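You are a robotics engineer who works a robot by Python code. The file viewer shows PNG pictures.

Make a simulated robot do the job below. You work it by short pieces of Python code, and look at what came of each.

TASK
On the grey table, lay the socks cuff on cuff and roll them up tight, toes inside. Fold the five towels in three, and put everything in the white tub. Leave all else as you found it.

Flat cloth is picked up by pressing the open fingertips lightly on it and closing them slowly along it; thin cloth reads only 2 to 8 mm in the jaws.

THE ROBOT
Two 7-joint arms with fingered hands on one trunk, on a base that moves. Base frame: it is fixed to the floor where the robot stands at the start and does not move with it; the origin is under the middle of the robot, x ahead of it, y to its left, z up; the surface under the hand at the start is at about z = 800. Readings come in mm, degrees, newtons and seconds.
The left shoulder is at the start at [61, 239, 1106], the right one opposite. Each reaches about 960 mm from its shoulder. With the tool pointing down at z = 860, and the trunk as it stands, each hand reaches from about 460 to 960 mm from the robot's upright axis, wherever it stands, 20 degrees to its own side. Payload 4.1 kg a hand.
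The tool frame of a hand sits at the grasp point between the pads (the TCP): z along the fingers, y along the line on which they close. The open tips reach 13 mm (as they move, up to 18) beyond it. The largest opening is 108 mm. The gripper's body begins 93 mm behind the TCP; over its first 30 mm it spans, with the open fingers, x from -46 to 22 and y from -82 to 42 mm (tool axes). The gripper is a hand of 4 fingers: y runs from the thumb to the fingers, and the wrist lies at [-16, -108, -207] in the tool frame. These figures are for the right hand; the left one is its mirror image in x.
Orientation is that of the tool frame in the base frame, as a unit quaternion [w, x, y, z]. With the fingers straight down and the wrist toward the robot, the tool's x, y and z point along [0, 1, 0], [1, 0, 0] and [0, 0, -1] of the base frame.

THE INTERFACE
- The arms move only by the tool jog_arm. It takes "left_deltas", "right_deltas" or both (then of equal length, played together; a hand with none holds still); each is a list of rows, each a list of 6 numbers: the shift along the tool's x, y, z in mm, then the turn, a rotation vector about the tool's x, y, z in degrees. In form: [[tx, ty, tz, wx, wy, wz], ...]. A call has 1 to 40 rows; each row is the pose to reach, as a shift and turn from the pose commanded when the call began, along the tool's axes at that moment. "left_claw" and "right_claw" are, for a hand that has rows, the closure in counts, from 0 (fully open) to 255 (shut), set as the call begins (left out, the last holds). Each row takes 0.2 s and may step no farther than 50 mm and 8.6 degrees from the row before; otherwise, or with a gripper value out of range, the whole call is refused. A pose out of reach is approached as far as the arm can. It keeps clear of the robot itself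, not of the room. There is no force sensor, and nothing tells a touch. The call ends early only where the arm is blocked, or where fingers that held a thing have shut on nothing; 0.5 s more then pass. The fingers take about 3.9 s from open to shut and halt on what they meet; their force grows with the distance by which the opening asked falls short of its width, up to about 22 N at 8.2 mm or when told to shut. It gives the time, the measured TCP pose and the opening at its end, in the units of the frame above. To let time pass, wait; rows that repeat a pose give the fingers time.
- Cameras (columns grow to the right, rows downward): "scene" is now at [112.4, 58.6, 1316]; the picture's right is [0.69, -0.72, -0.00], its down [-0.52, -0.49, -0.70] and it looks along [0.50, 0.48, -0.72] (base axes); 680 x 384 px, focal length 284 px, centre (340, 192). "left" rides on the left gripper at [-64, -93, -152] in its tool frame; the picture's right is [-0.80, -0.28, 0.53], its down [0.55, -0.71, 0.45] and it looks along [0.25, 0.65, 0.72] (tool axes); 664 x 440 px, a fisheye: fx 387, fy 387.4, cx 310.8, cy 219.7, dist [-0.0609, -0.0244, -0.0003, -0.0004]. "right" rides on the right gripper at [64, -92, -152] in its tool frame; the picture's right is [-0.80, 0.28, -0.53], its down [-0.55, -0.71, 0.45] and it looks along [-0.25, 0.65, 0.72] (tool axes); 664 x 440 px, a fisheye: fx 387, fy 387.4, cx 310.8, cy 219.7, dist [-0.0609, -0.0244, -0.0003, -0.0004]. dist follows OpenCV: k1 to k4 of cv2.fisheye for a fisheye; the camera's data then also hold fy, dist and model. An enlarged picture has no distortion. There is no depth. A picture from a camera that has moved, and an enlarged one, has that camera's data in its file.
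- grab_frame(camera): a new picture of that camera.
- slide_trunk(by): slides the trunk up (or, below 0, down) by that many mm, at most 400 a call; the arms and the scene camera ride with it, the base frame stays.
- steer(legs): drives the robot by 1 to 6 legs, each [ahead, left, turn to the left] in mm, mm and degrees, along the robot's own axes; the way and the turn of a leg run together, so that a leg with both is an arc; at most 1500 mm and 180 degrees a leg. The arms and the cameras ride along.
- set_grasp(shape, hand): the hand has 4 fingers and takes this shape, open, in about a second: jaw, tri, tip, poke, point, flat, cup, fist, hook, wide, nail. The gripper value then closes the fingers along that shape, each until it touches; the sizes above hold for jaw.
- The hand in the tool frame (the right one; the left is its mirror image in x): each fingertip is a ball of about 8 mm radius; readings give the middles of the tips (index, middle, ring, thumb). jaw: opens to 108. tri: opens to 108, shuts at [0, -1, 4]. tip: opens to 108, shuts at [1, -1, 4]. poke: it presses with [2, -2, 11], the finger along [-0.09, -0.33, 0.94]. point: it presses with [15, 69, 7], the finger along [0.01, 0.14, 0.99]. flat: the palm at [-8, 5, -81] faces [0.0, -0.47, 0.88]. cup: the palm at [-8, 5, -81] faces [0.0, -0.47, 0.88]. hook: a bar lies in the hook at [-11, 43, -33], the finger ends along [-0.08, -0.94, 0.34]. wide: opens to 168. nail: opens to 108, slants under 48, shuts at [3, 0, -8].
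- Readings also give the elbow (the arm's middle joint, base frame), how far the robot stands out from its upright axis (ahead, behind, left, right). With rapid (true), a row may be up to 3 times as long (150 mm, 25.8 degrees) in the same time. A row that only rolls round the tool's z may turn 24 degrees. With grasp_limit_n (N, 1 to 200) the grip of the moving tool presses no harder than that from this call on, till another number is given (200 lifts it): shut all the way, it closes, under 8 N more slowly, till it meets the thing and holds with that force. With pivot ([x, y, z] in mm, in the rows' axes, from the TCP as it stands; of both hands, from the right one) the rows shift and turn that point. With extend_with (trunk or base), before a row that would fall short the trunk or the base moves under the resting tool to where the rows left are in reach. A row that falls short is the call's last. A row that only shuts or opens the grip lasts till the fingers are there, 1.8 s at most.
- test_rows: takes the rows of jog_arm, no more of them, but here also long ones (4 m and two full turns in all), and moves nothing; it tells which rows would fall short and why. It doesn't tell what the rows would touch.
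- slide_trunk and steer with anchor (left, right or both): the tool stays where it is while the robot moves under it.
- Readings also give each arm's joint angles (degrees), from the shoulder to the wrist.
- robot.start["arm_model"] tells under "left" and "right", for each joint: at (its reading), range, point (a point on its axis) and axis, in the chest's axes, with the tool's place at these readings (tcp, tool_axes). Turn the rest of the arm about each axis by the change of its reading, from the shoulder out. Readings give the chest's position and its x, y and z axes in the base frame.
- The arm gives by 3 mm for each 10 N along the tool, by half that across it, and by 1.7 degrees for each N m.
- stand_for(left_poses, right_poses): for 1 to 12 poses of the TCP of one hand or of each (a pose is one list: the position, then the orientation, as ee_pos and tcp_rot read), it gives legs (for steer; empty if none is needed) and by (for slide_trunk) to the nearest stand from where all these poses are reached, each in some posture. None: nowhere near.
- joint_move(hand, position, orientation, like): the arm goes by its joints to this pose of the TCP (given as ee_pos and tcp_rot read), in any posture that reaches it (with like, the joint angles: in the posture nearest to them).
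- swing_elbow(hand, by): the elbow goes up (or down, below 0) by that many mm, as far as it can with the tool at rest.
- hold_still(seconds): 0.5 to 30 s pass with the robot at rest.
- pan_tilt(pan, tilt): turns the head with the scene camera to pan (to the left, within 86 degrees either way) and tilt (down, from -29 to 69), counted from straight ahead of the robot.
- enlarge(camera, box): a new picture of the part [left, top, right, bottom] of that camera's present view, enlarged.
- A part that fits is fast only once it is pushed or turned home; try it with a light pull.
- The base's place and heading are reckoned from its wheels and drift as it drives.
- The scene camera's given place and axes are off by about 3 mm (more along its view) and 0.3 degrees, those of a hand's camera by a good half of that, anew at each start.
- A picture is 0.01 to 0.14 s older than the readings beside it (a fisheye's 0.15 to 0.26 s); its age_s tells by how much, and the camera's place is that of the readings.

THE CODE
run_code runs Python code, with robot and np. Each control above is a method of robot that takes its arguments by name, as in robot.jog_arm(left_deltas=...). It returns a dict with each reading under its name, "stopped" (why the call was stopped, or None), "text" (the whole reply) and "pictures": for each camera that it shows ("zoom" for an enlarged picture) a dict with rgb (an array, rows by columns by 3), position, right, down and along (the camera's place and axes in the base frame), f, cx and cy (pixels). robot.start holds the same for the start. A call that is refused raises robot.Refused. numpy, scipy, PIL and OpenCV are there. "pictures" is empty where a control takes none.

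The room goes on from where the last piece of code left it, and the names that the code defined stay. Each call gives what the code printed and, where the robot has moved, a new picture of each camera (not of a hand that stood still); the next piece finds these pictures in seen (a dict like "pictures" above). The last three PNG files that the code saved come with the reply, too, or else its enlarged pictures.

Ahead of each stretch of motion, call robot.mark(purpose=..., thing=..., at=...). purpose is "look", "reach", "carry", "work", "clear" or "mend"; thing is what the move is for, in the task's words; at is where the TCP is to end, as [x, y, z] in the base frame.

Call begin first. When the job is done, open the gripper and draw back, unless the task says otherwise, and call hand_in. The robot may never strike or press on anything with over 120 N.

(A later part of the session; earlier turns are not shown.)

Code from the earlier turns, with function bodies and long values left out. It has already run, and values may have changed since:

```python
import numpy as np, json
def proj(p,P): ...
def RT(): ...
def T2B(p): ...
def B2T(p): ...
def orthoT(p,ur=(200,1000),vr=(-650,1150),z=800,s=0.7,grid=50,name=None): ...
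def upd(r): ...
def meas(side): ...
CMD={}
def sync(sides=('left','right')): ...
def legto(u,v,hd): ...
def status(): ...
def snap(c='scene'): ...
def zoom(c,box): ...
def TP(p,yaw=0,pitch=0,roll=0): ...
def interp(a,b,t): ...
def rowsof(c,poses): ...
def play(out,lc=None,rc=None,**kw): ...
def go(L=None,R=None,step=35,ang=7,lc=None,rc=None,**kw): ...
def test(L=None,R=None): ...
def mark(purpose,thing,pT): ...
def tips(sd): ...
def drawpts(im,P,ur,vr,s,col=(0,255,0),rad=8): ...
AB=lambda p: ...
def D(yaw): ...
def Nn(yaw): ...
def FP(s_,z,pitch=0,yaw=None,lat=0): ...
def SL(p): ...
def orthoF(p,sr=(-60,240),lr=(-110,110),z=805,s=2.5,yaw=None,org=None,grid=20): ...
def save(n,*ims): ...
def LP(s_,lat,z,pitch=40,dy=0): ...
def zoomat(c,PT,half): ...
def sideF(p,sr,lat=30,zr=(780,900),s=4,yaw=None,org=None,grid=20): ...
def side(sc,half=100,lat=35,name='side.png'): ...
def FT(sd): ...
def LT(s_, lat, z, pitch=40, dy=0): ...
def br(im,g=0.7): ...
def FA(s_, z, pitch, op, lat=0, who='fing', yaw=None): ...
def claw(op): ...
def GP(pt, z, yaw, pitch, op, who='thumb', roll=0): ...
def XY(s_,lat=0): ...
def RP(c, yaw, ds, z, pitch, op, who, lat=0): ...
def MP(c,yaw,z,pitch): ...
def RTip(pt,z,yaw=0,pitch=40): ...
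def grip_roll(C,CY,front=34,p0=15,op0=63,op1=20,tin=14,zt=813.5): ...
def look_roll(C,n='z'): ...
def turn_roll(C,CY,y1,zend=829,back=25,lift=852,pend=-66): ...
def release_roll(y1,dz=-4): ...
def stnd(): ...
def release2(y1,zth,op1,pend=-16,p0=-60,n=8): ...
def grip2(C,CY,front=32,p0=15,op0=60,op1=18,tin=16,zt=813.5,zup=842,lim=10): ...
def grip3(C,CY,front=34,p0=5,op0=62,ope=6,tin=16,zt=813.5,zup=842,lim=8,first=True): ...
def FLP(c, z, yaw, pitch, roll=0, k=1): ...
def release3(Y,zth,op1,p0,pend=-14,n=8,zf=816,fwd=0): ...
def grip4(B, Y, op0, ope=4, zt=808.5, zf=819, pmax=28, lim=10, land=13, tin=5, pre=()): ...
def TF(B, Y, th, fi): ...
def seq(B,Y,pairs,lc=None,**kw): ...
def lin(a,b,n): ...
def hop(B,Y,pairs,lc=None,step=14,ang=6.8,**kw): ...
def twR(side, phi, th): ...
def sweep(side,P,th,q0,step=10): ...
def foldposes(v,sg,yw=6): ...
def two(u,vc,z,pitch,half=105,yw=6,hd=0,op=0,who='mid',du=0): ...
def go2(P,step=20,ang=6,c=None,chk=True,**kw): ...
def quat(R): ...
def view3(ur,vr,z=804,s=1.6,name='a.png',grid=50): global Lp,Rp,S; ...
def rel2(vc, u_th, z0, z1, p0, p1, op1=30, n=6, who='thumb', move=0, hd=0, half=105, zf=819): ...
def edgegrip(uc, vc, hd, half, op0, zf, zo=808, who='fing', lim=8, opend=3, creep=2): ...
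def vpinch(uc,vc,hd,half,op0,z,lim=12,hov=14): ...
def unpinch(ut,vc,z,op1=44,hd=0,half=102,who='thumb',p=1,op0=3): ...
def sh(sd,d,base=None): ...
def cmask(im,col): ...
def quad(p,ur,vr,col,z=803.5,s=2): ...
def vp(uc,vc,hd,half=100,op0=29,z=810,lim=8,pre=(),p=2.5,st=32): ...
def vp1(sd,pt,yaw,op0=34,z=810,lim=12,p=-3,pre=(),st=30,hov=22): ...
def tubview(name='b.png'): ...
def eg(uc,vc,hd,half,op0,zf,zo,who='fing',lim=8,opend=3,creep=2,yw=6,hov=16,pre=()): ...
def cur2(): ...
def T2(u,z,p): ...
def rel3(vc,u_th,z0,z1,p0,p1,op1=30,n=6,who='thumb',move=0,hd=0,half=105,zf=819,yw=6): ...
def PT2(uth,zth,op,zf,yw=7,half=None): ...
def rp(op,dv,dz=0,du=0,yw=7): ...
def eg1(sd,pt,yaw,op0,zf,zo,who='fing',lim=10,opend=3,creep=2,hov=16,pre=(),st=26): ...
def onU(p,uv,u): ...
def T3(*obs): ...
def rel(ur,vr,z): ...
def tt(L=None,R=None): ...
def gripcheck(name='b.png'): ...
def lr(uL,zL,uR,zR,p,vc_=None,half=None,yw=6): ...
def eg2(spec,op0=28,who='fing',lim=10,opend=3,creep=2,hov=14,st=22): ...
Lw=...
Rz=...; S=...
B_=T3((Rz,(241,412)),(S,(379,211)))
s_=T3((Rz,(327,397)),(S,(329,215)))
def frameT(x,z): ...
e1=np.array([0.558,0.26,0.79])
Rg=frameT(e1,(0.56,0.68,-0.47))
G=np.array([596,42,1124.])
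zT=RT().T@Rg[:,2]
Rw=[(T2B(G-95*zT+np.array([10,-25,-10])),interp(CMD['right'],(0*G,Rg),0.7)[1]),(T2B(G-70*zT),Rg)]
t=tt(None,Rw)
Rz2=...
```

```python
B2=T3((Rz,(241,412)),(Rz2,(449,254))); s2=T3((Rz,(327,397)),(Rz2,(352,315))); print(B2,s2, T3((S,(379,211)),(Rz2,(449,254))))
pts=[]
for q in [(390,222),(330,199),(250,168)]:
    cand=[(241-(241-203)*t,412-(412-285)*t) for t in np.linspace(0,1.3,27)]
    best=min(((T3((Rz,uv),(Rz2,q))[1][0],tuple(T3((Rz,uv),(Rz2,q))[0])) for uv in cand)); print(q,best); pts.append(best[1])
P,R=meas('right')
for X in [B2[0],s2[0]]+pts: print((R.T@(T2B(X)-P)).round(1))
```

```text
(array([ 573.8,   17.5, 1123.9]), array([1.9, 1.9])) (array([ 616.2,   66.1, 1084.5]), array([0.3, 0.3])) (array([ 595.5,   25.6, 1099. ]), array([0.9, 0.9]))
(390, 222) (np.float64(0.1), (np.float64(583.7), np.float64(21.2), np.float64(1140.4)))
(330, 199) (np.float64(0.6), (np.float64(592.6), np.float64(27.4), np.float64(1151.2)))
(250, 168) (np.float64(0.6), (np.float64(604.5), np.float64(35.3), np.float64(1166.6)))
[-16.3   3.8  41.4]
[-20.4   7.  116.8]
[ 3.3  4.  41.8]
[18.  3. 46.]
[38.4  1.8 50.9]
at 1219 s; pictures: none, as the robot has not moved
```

```python
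P,R=CMD['right']; P=meas('right')[0]*0+P
def adv(sd,d): P,R=CMD[sd]; return (P+R@np.array(d,float),R)
go(R=[adv('right',(3,4,30)),adv('right',(4,4,57))],step=[15,10])
play({'right':[CMD['right']]*10},rc=255,grasp_limit_n=12)
a=zoom('right',[170,190,410,420]); save('a.png',br(a['rgb'],0.6))
print(np.linalg.norm(meas('left')[0]-meas('right')[0]))
```

```text
178.04294425783903
at 1227 s; pictures: scene, right, a.png
```

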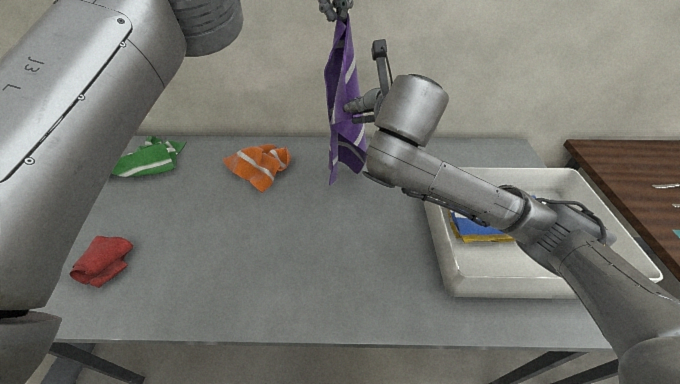

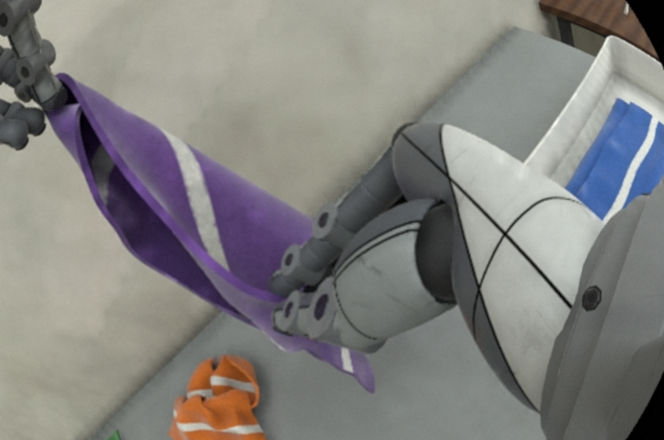

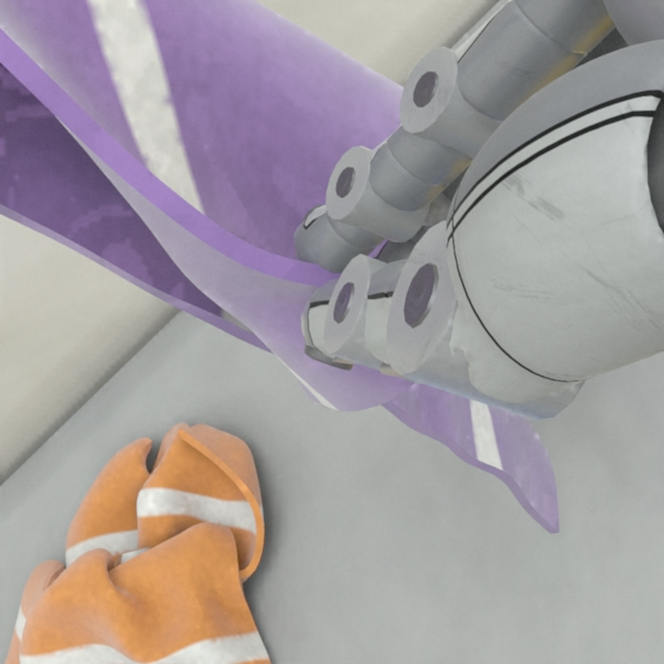

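```python
mark('work','purple towel',(640,153,1240))
F=two(640,58,1240,5,half=95)
Lw=[TP((675,95,1270),30,5),F[0]]
Rw=[(T2B((600,-25,1175)),interp(CMD['right'],F[1],0.45)[1]),F[1]]
for l,r_ in zip(Lw,Rw): print(np.linalg.norm(l[0]-r_[0]))
t=tt(Lw,Rw); print(t)
if 'every' in t:
    go(L=Lw,R=Rw,step=20,ang=7); status()
    S=zoomat('scene',(640,58,1040),270); save('a.png',br(S['rgb'],0.6))
```

```text
170.44060549059313
190.0728820468349
every row is in reach
t 1230.2 stand [-75.9  58.1  -0.5] chest z 1230.7 out [760.0, 290.0, 480.0, 470.0]
left [ 638.6  154.3 1244.4] yaw -6 pitch 5 open 0.0 cmd-err [-1.1  1.2  0.4] q [100.  55. -74. 105.  70. -76.  70.] elb [ 333.  472. 1377.]
right [ 638.7  -34.9 1245.5] yaw 6 pitch 5 open 0.0 cmd-err [-0.9  2.1  1.5] q [ 85.  46. -51. 103.  60. -93.  62.] elb [ 362. -332. 1288.]
at 1231 s; pictures: scene, right, left, a.png
```

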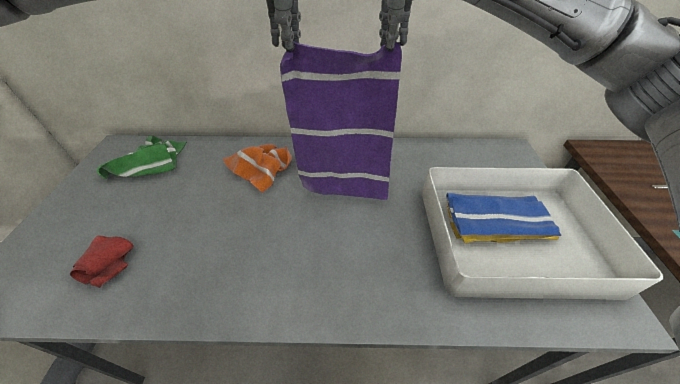

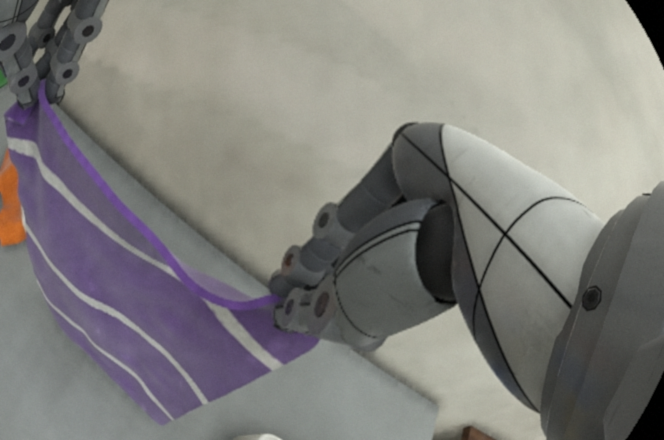

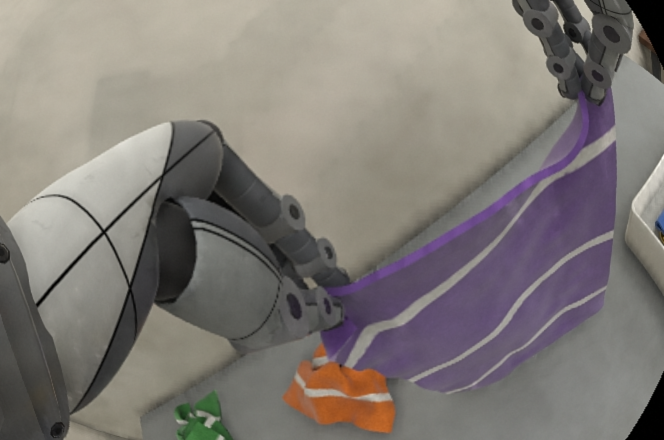

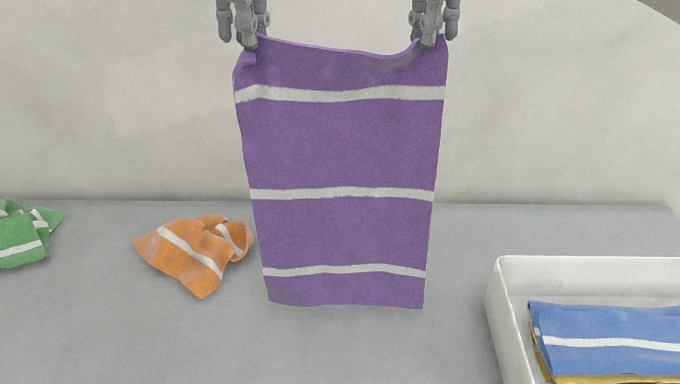

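```python
Lp=snap('left'); Rp=snap('right')
print(T3((S,(423,309)),(Rp,(162,424))),T3((S,(423,309)),(Lp,(603,308))))
for nm,uv in dict(topR=(447,34),s1R=(445,92),s2R=(433,197),s3R=(425,273),eR=(423,309),s1L=(235,96),s2L=(250,193),s3L=(262,272),eL=(268,301)).items(): print(nm,onU(S,uv,632).round())
mark('work','purple towel',(305,158,828))
upd(robot.steer(legs=[legto(-180,60,0)])); sync(); status()
```

```text
(array([612.2, -74.5, 833.6]), array([0.8, 0.8])) (array([605.6, -72.5, 840.3]), array([1.4, 1.4]))
topR [ 632.  -55. 1246.]
s1R [ 632.  -62. 1183.]
s2R [ 632.  -68. 1038.]
s3R [632. -74. 896.]
eR [632. -80. 812.]
s1L [ 632.  181. 1180.]
s2L [ 632.  181. 1046.]
s3L [632. 182. 900.]
eL [632. 179. 834.]
t 1235.1 stand [-179.6   61.1    0.4] chest z 1230.7 out [760.0, 290.0, 480.0, 460.0]
left [ 535.3  162.7 1244.1] yaw -5 pitch 5 open 0.0 cmd-err [0. 0. 0.] q [100.  55. -74. 105.  70. -76.  70.] elb [ 227.  477. 1377.]
right [ 537.8  -27.  1244.6] yaw 7 pitch 5 open 0.0 cmd-err [0. 0. 0.] q [ 85.  46. -51. 103.  60. -93.  62.] elb [ 263. -326. 1287.]
at 1235 s; pictures: scene, right, left
```

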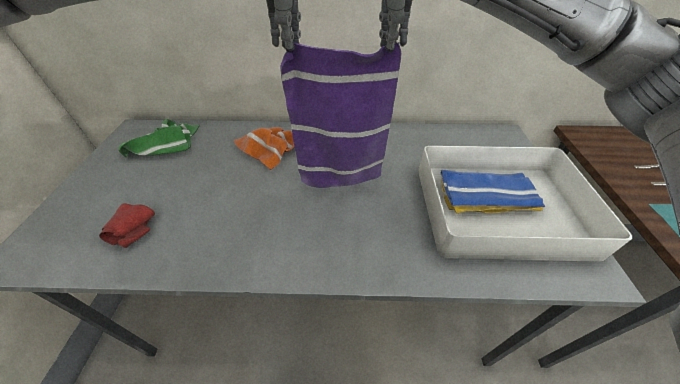

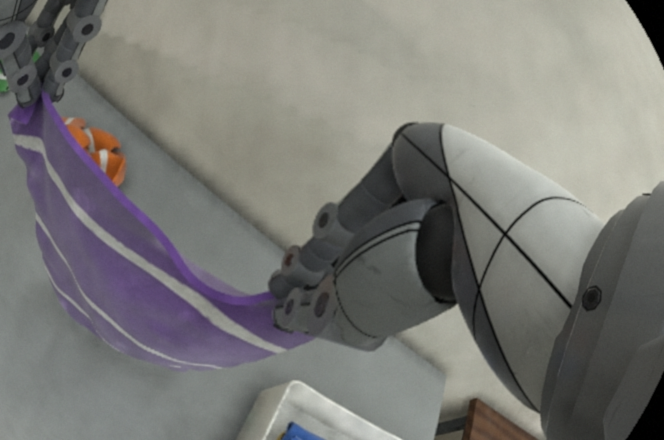

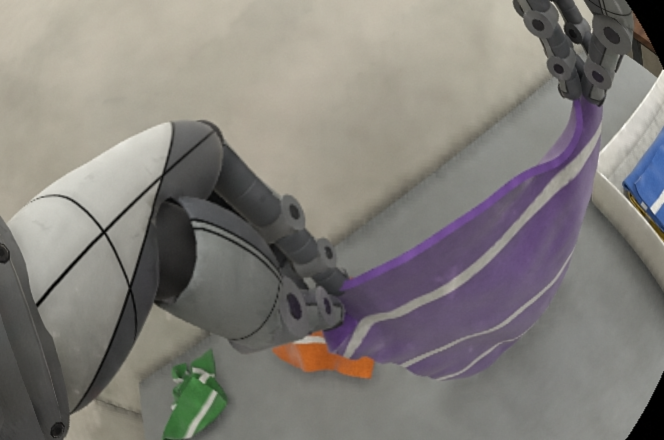

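```python
hf=101; vc=64
W=[two(690,vc,1228,10,half=hf),two(690,vc,1222,10,half=hf),two(668,vc,1207,10,half=hf),two(592,vc,1176,12,half=hf),two(505,vc,1095,17,half=hf),two(405,vc,980,25,half=hf),two(305,vc,880,35,half=hf)]
if go2(W,step=[20,2,12,18,24,24,22]):
    view3((230,720),(-110,250),z=804,s=1.2)
```

```text
at 1247 s; pictures: scene, right, left, a.png
```

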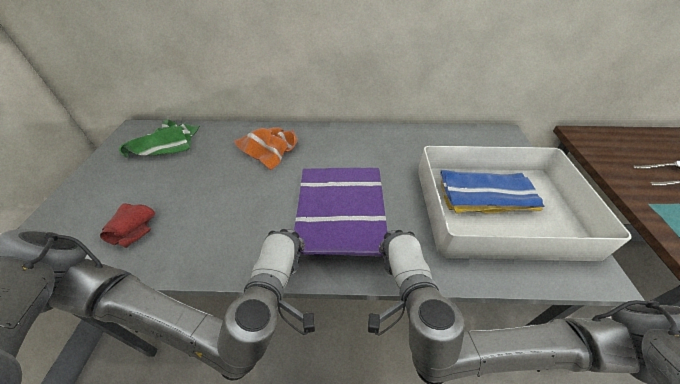

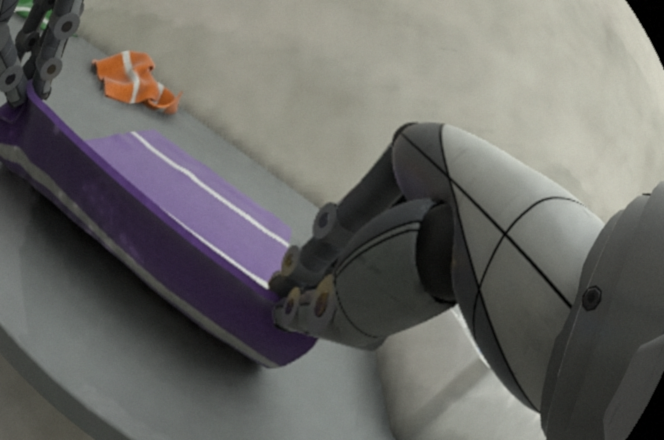

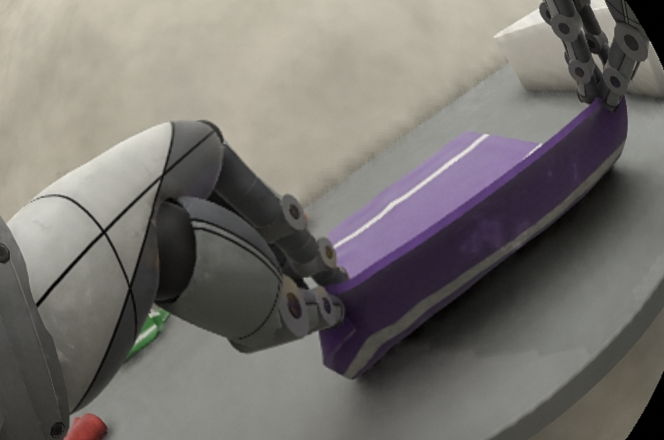

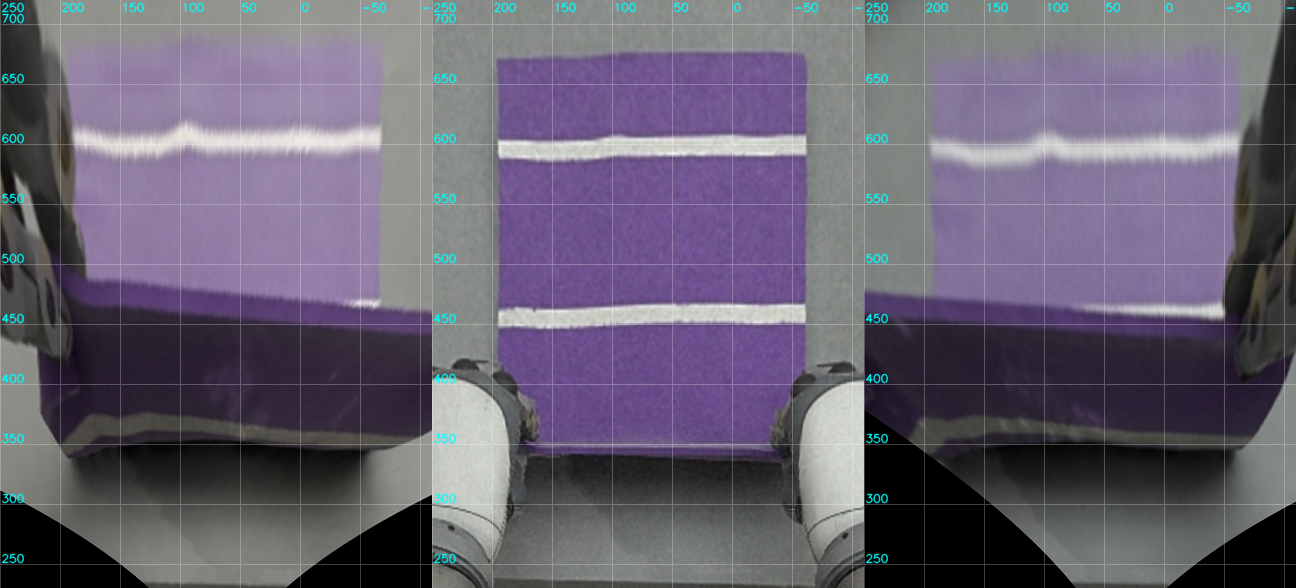

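```python
if go2([two(282,vc,836,38,half=hf)],step=14):
    rows=[two(282-1.0*i,vc,836+0.8*i,38-3*i,half=hf) for i in range(1,7)]+[two(280,vc,858,14,half=hf)]
    play({'left':[r[0] for r in rows],'right':[r[1] for r in rows]},lc=claw(36),rc=claw(36))
    mark('work','purple towel',(536,167,812))
    vp(538,67,0.8,half=100,op0=36,z=809.5,lim=10,p=2,pre=[two(400,66,885,5,half=100)])
    gripcheck(); view3((230,720),(-110,250),z=804,s=1.1)
```

```text
down 37.6 35.9 [812.4 813.3 812.6] [812.6 813.5 812.5]
shut 0.0 0.0 [812.7 812.  812.4] [812.6 810.6 812. ]
left thumb-index 16.6 thumb-middle 20.7
right thumb-index 20.1 thumb-middle 20.0
at 1259 s; pictures: scene, right, left, b.png, a.png
```

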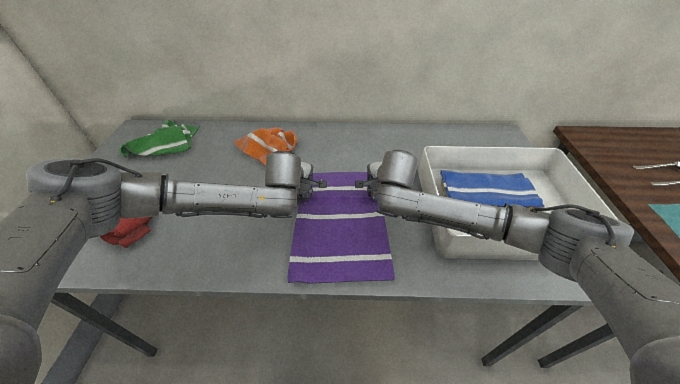

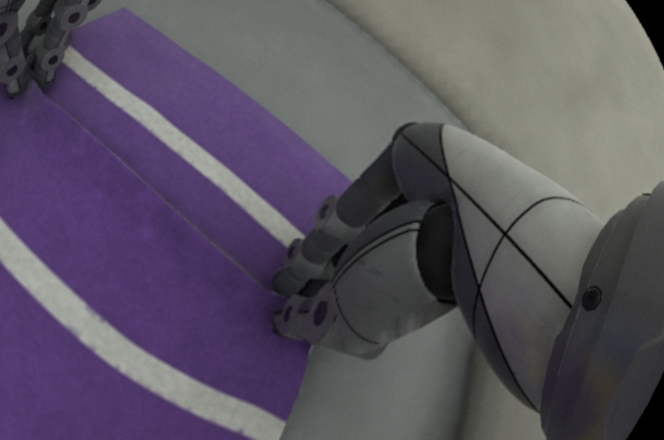

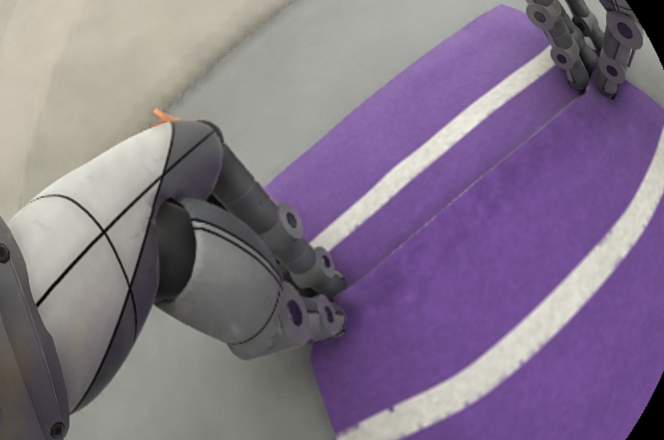

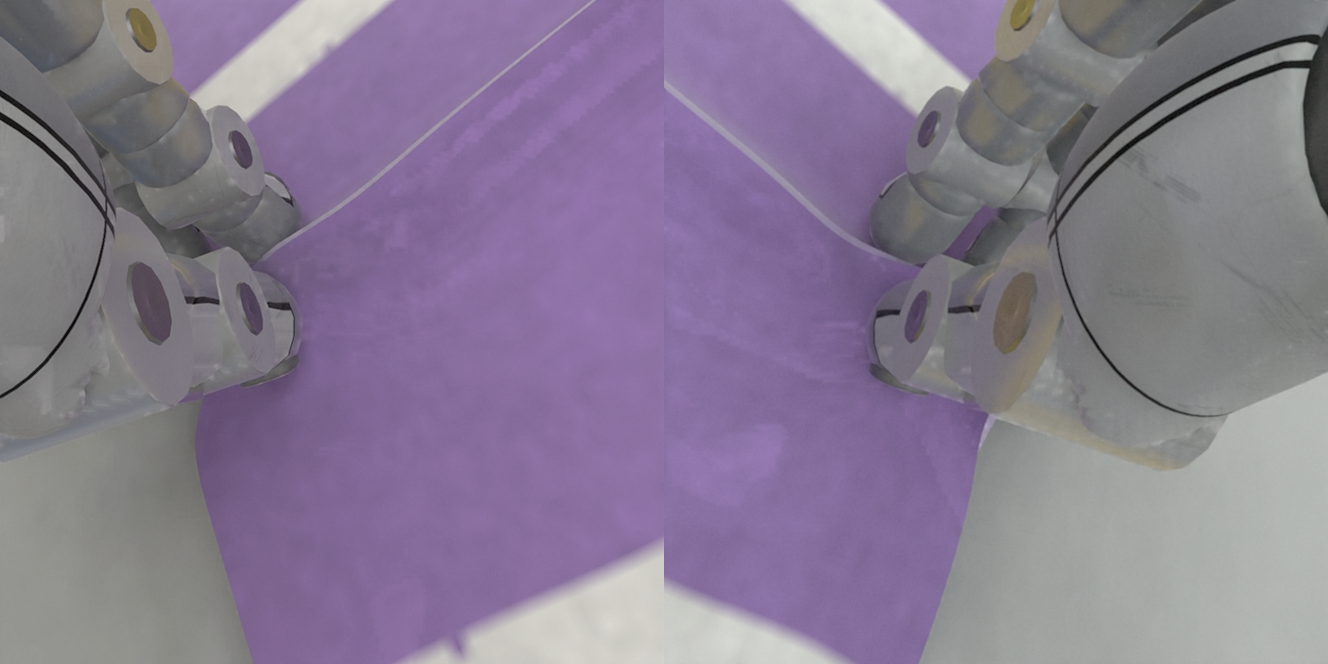

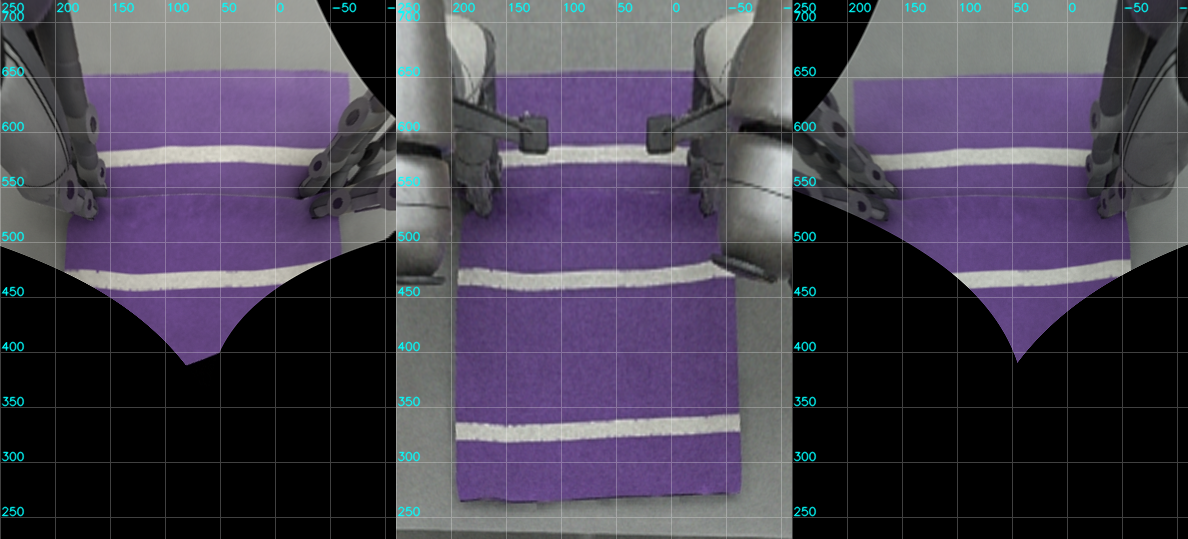

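```python
mark('carry','purple towel',(515,-277,1200))
hf=100.5
W=[two(537,67,850,2,hd=0.8,half=100),two(520,65,960,0,half=hf),two(505,62,1090,-3,half=hf),two(515,61,1205,-4,half=hf)]
if go2(W,step=[15,28,28,26]):
    upd(robot.steer(legs=[legto(-180,-378,0)])); sync(); status()
    upd(robot.hold_still(seconds=1.0))
    p=zoomat('scene',(500,-378,1000),300); Lp=snap('left'); Rp=snap('right'); save('a.png',br(p['rgb'])); save('b.png',orthoT(p,(300,700),(-640,-120),z=900,s=1.6)); save('c.png',br(Lp['rgb']),br(Rp['rgb']))
```

```text
t 1266.7 stand [-178.5 -385.3   -0.1] chest z 1233.7 out [750.0, 290.0, 470.0, 480.0]
left [ 517.7 -291.7 1209.4] yaw -6 pitch -4 open 0.0 cmd-err [0. 0. 0.] q [ 98.  53. -74. 104.  77. -79.  69.] elb [ 237.   22. 1372.]
right [ 515.  -493.2 1208.5] yaw 6 pitch -4 open 0.0 cmd-err [0. 0. 0.] q [ 83.  47. -50. 104.  66. -96.  63.] elb [ 258. -786. 1278.]
at 1268 s; pictures: scene, right, left, a.png, b.png, c.png
```

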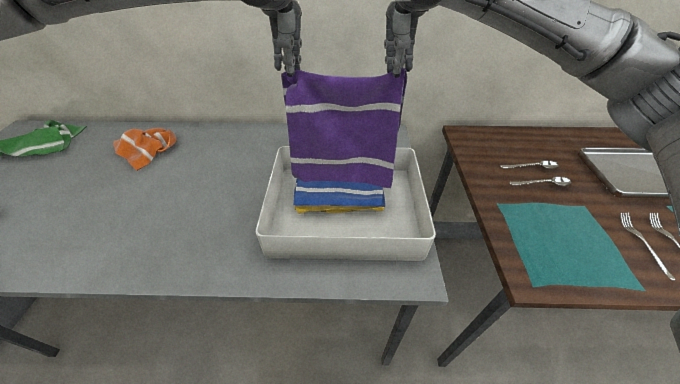

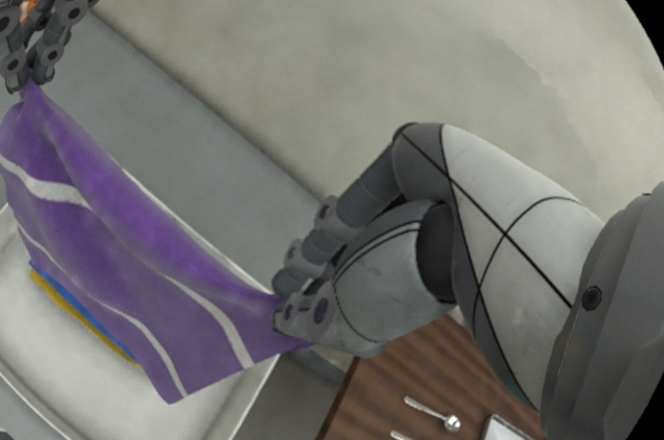

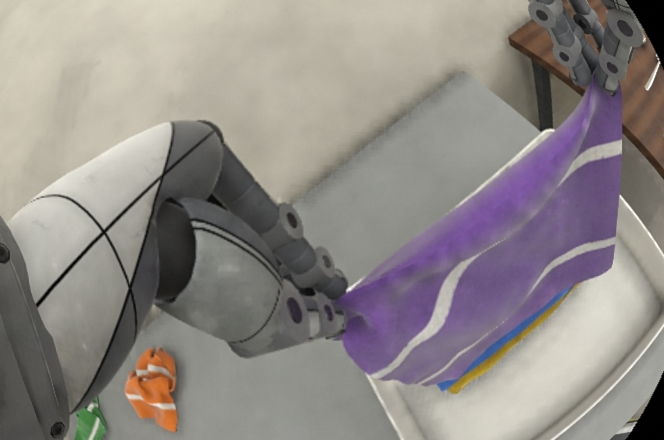

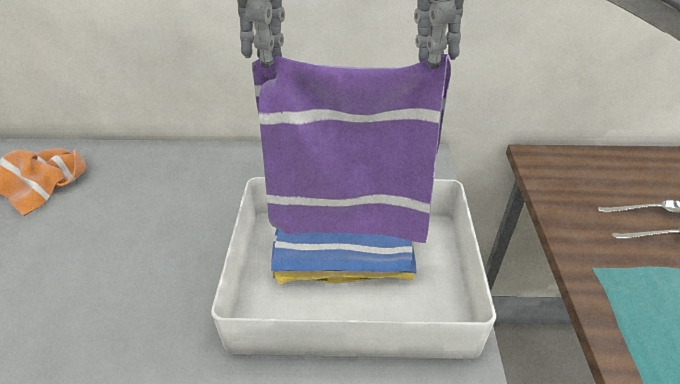

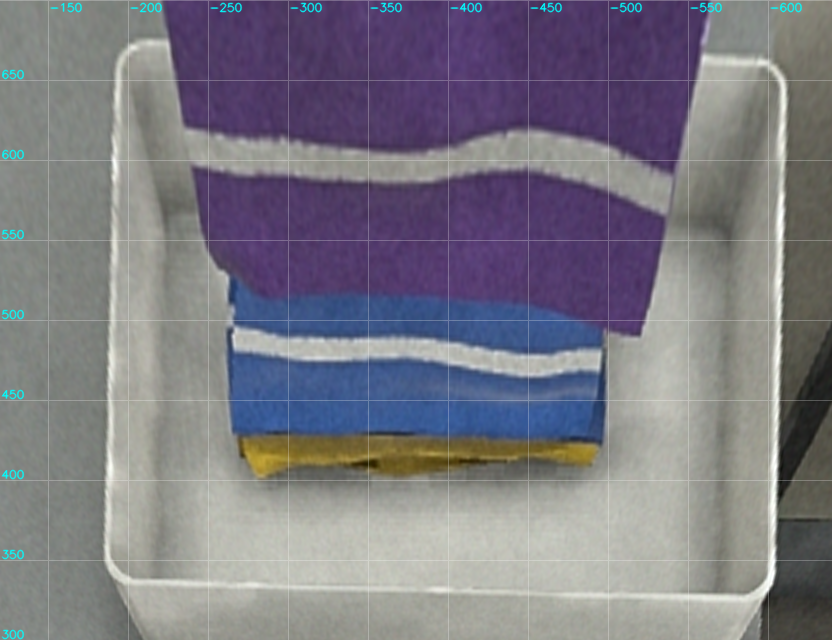

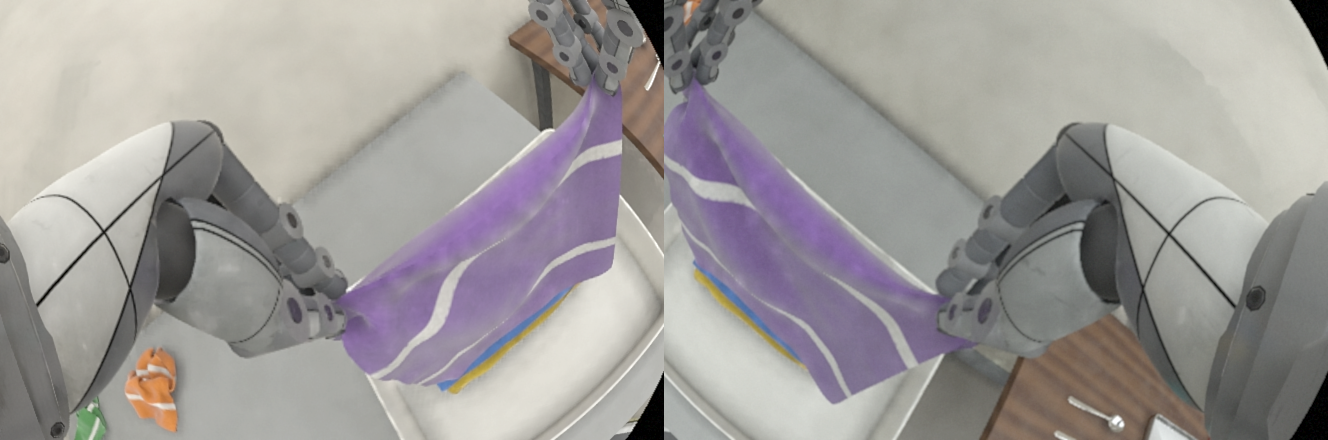

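```python
z=zoomat('scene',(520,-385,850),190); save('a.png',orthoT(z,(420,660),(-560,-220),z=831,s=2.2),br(z['rgb']))
print('R',T3((p,(426,242)),(Rp,(170,404))),T3((p,(426,242)),(Lp,(611,270))))
print('M',[onU(p,(345,233),u).round() for u in (490,505,520)])
print('L',[onU(p,(280,233),u).round() for u in (490,505,520)],[onU(p,(270,222),u).round() for u in (505,520,535)])
gripcheck()
```

```text
R (array([ 453.7, -511.4,  937.8]), array([0.4, 0.4])) (array([ 449.1, -509. ,  941.7]), array([1.8, 1.8]))
M [array([ 490., -384.,  923.]), array([ 505., -384.,  909.]), array([ 520., -384.,  894.])]
L [array([ 490., -277.,  924.]), array([ 505., -274.,  909.]), array([ 520., -271.,  895.])] [array([ 505., -260.,  935.]), array([ 520., -256.,  921.]), array([ 535., -253.,  907.])]
left thumb-index 16.7 thumb-middle 20.6
right thumb-index 17.9 thumb-middle 18.9
at 1268 s; pictures: a.png, b.png
```

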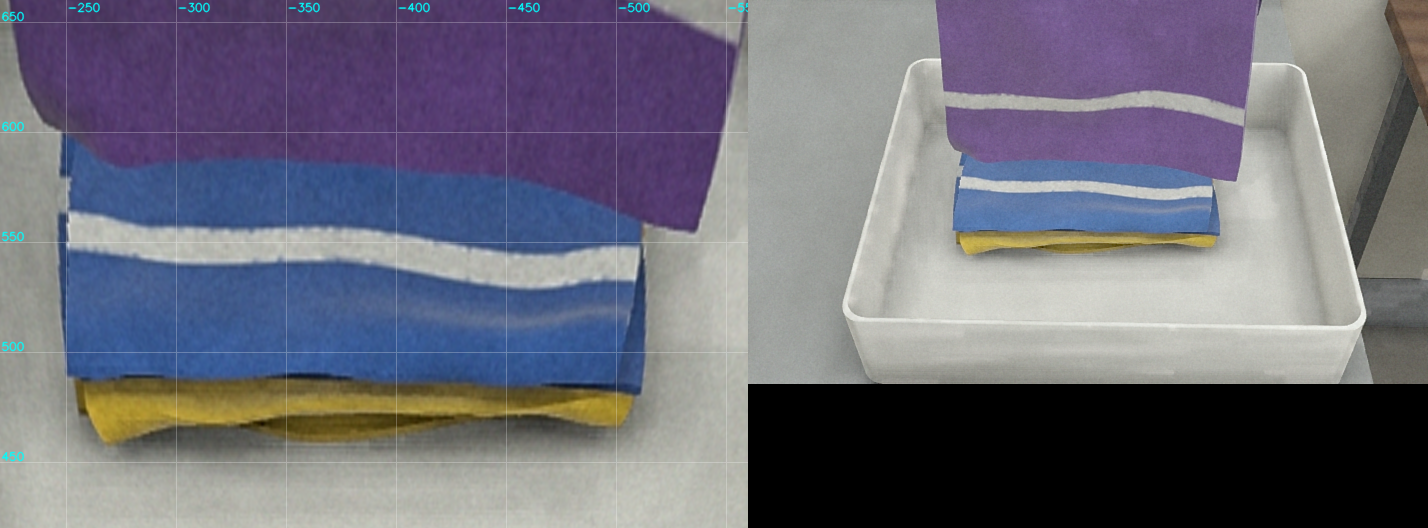

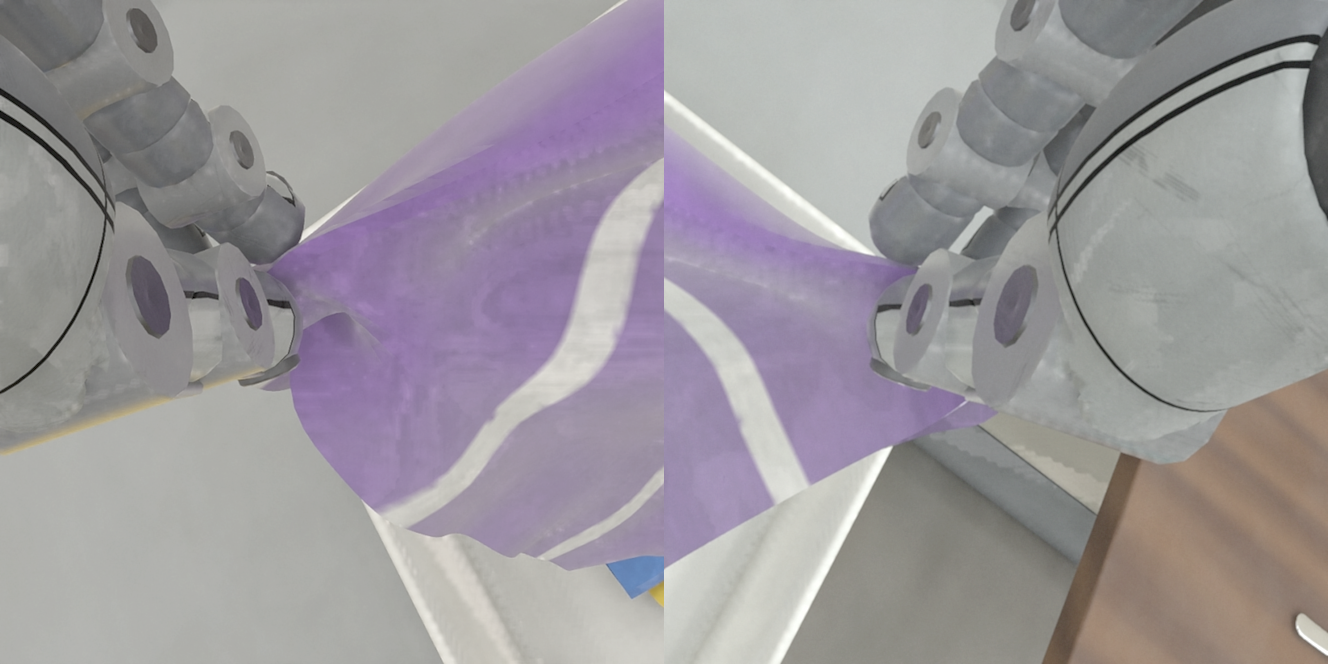

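```python
import inspect
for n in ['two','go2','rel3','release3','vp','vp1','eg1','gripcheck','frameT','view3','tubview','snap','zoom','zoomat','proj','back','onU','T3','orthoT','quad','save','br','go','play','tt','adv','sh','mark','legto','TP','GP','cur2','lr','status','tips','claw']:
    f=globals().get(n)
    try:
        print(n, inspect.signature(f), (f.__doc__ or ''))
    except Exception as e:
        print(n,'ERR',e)
status()
```

```text
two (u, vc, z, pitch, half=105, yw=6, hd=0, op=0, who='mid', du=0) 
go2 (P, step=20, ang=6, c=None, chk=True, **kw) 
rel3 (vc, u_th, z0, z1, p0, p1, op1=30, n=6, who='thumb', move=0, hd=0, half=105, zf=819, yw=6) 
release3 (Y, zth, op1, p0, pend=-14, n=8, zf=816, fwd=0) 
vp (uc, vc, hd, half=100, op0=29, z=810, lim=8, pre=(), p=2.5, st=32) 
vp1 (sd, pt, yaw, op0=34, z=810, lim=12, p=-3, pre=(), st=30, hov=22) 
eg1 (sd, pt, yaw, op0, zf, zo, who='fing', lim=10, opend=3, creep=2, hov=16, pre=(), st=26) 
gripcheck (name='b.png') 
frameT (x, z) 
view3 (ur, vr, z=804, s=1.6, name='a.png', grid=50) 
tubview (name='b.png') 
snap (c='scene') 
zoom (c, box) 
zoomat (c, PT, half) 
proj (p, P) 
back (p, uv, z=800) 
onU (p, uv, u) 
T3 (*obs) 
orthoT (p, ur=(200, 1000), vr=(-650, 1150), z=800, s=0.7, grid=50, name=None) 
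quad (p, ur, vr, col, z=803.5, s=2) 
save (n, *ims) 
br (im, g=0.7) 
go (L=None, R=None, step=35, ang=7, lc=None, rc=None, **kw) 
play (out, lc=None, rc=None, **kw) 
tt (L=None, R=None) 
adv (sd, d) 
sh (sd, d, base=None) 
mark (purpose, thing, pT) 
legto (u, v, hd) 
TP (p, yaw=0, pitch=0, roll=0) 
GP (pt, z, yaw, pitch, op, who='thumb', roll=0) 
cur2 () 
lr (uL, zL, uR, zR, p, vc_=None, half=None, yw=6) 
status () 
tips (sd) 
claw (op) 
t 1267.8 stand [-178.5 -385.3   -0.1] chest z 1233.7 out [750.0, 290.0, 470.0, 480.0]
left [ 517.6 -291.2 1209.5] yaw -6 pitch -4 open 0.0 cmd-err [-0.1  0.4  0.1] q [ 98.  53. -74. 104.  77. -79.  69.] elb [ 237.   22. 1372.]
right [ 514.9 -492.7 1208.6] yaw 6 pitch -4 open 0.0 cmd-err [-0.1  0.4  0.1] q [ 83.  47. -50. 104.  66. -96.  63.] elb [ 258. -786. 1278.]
at 1268 s; pictures: none, as the robot has not moved
```

```python
import dis
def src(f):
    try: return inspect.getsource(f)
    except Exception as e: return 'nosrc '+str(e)
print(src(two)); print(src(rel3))
p=snap('scene'); pl=snap('left'); pr=snap('right')
save('a.png',p['rgb'])
save('b.png',pl['rgb'],pr['rgb'])
```

```text
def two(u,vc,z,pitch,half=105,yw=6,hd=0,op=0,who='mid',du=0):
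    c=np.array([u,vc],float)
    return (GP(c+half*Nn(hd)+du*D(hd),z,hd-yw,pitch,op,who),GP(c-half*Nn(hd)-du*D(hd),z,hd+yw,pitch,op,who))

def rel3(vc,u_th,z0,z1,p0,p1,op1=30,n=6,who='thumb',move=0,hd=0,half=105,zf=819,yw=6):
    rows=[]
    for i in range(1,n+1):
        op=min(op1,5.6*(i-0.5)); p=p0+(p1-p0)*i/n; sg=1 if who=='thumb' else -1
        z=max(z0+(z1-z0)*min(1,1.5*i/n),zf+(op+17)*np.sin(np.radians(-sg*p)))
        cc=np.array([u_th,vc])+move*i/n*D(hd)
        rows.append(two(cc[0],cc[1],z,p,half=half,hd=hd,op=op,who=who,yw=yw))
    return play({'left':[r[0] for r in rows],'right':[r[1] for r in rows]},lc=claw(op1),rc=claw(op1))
at 1268 s; pictures: a.png, b.png
```

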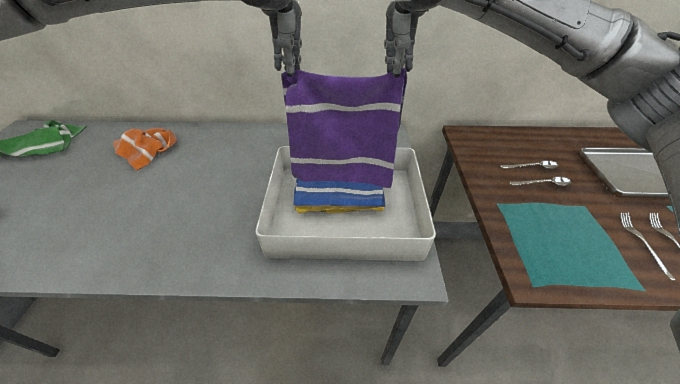

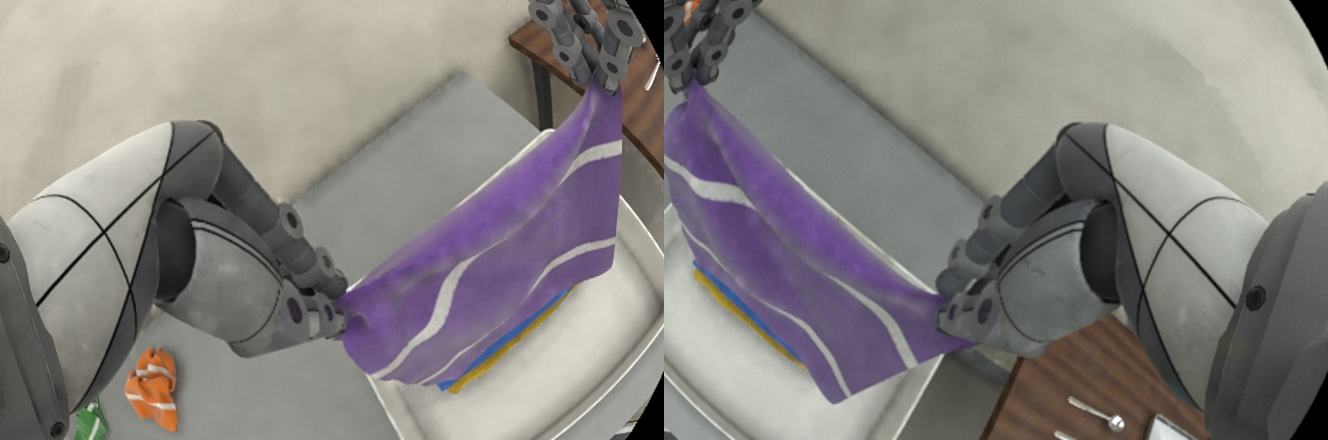

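```python
print(cur2())
vc=-387; hf=100.5; hd=-1.7
mark('carry','purple towel',(646,vc,975))
P=[two(u,vc,z,p,half=hf,hd=hd) for u,z,p in [(515,1116,-6),(556,1089,-6),(604,1034,-2),(646,975,8)]]
ok=go2(P,step=[12,14,18,16],ang=5); print(ok); status()
S=zoomat('scene',(560,-380,860),230); save('a.png',S['rgb'])
Lp=snap('left'); Rp=snap('right'); save('b.png',Lp['rgb'],Rp['rgb'])
save('c.png',orthoT(S,(420,700),(-560,-200),z=834,s=2))
```

```text
(array([ 516.1, -392.4, 1205. ]), np.float64(100.77348634100011), np.float64(-0.7473349686076078))
True
t 1273.9 stand [-178.5 -385.3   -0.1] chest z 1233.8 out [870.0, 290.0, 450.0, 440.0]
left [ 650.2 -286.3  978.7] yaw -8 pitch 8 open 0.0 cmd-err [ 1.7  0.2 -0.3] q [ 77.  40. -83.  83.  43. -52.  71.] elb [ 270.  -12. 1213.]
right [ 643.9 -487.6  979.3] yaw 4 pitch 8 open 0.0 cmd-err [ 1.4 -0.1  0.3] q [ 66.  35. -64.  83.  35. -64.  62.] elb [ 258. -750. 1143.]
at 1274 s; pictures: scene, right, left, a.png, b.png, c.png
```

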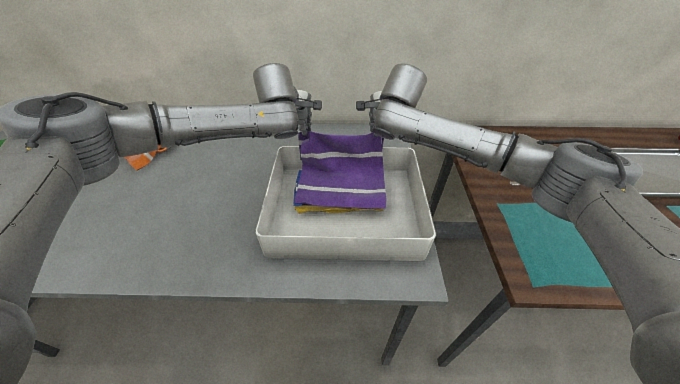

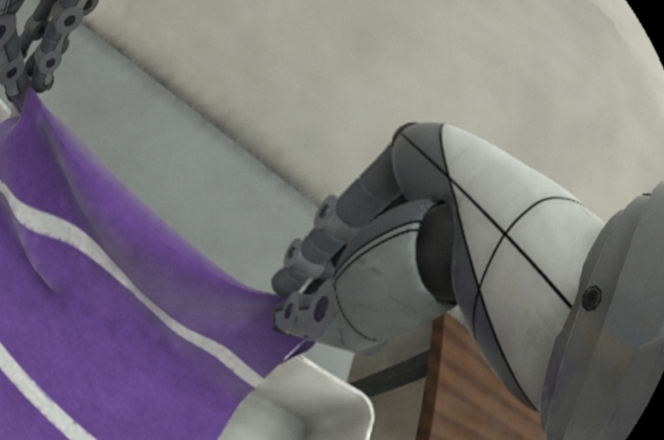

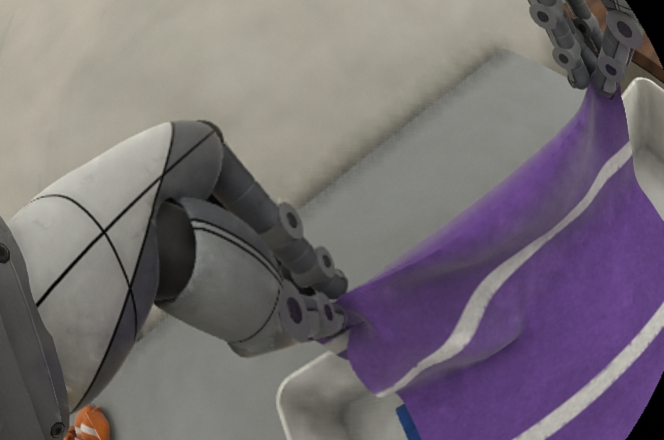

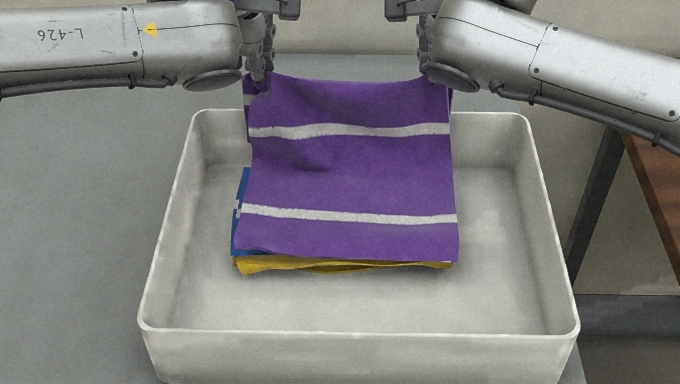

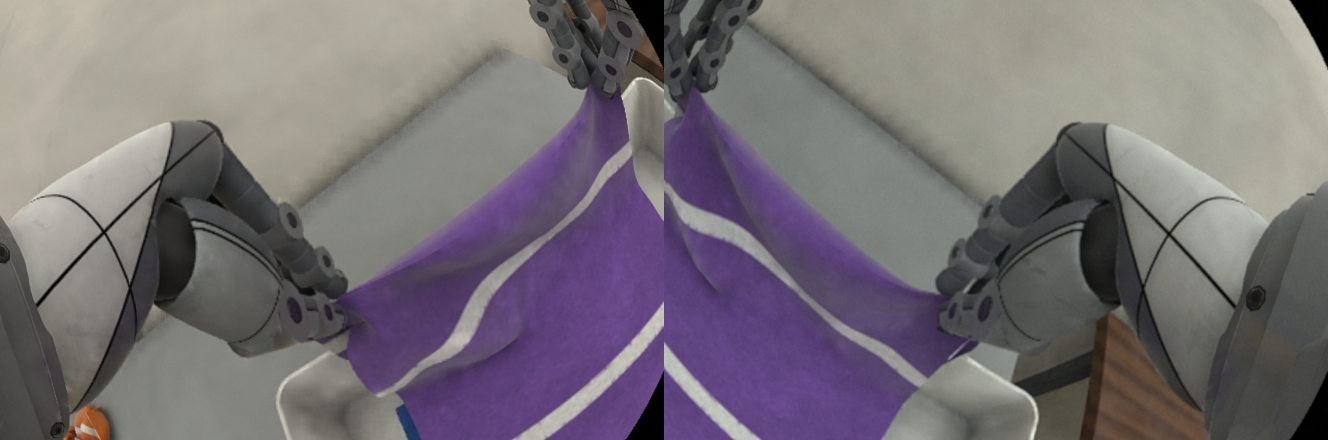

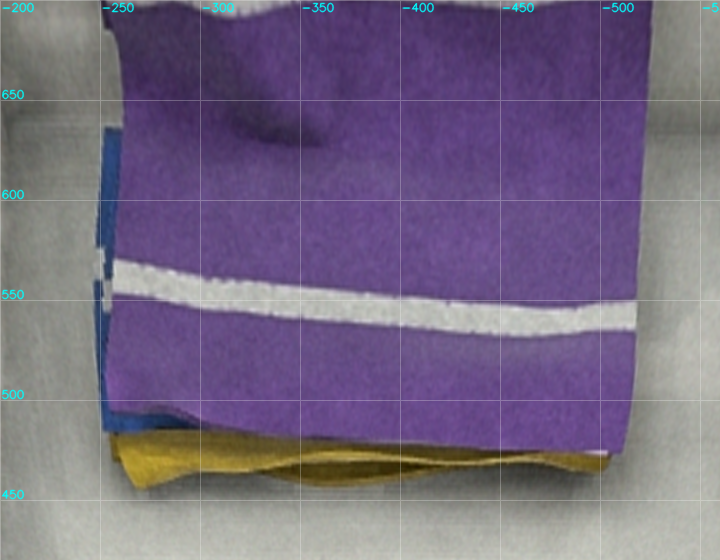

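```python
mark('work','purple towel',(503,vc,863))
vc=-385
P=[two(u,vc,z,p,half=hf,hd=h) for u,z,p,h in [(636,964,16,-2.2),(583,947,26,-3),(536,906,29,-3.5),(504,863,27,-3.5)]]
ok=go2(P,step=[10,14,16,14],ang=5); hd=-3.5; print(ok); status()
S=zoomat('scene',(560,-380,860),230); save('a.png',S['rgb'])
Lp=snap('left'); Rp=snap('right'); save('b.png',Lp['rgb'],Rp['rgb'])
save('c.png',orthoT(S,(420,700),(-560,-200),z=840,s=2))
```

```text
True
t 1277.5 stand [-178.5 -385.2   -0.1] chest z 1233.5 out [720.0, 290.0, 520.0, 490.0]
left [ 510.1 -284.7  866.6] yaw -9 pitch 27 open 0.0 cmd-err [ 1.7 -0.3  0. ] q [ 50.  45. -82. 104. -13. -59.  98.] elb [ 183.   62. 1070.]
right [ 497.  -485.1  867.2] yaw 3 pitch 27 open 0.0 cmd-err [1.  0.3 0.6] q [ 39.  38. -69. 105. -15. -68.  87.] elb [ 147. -808. 1005.]
at 1278 s; pictures: scene, right, left, a.png, b.png, c.png
```

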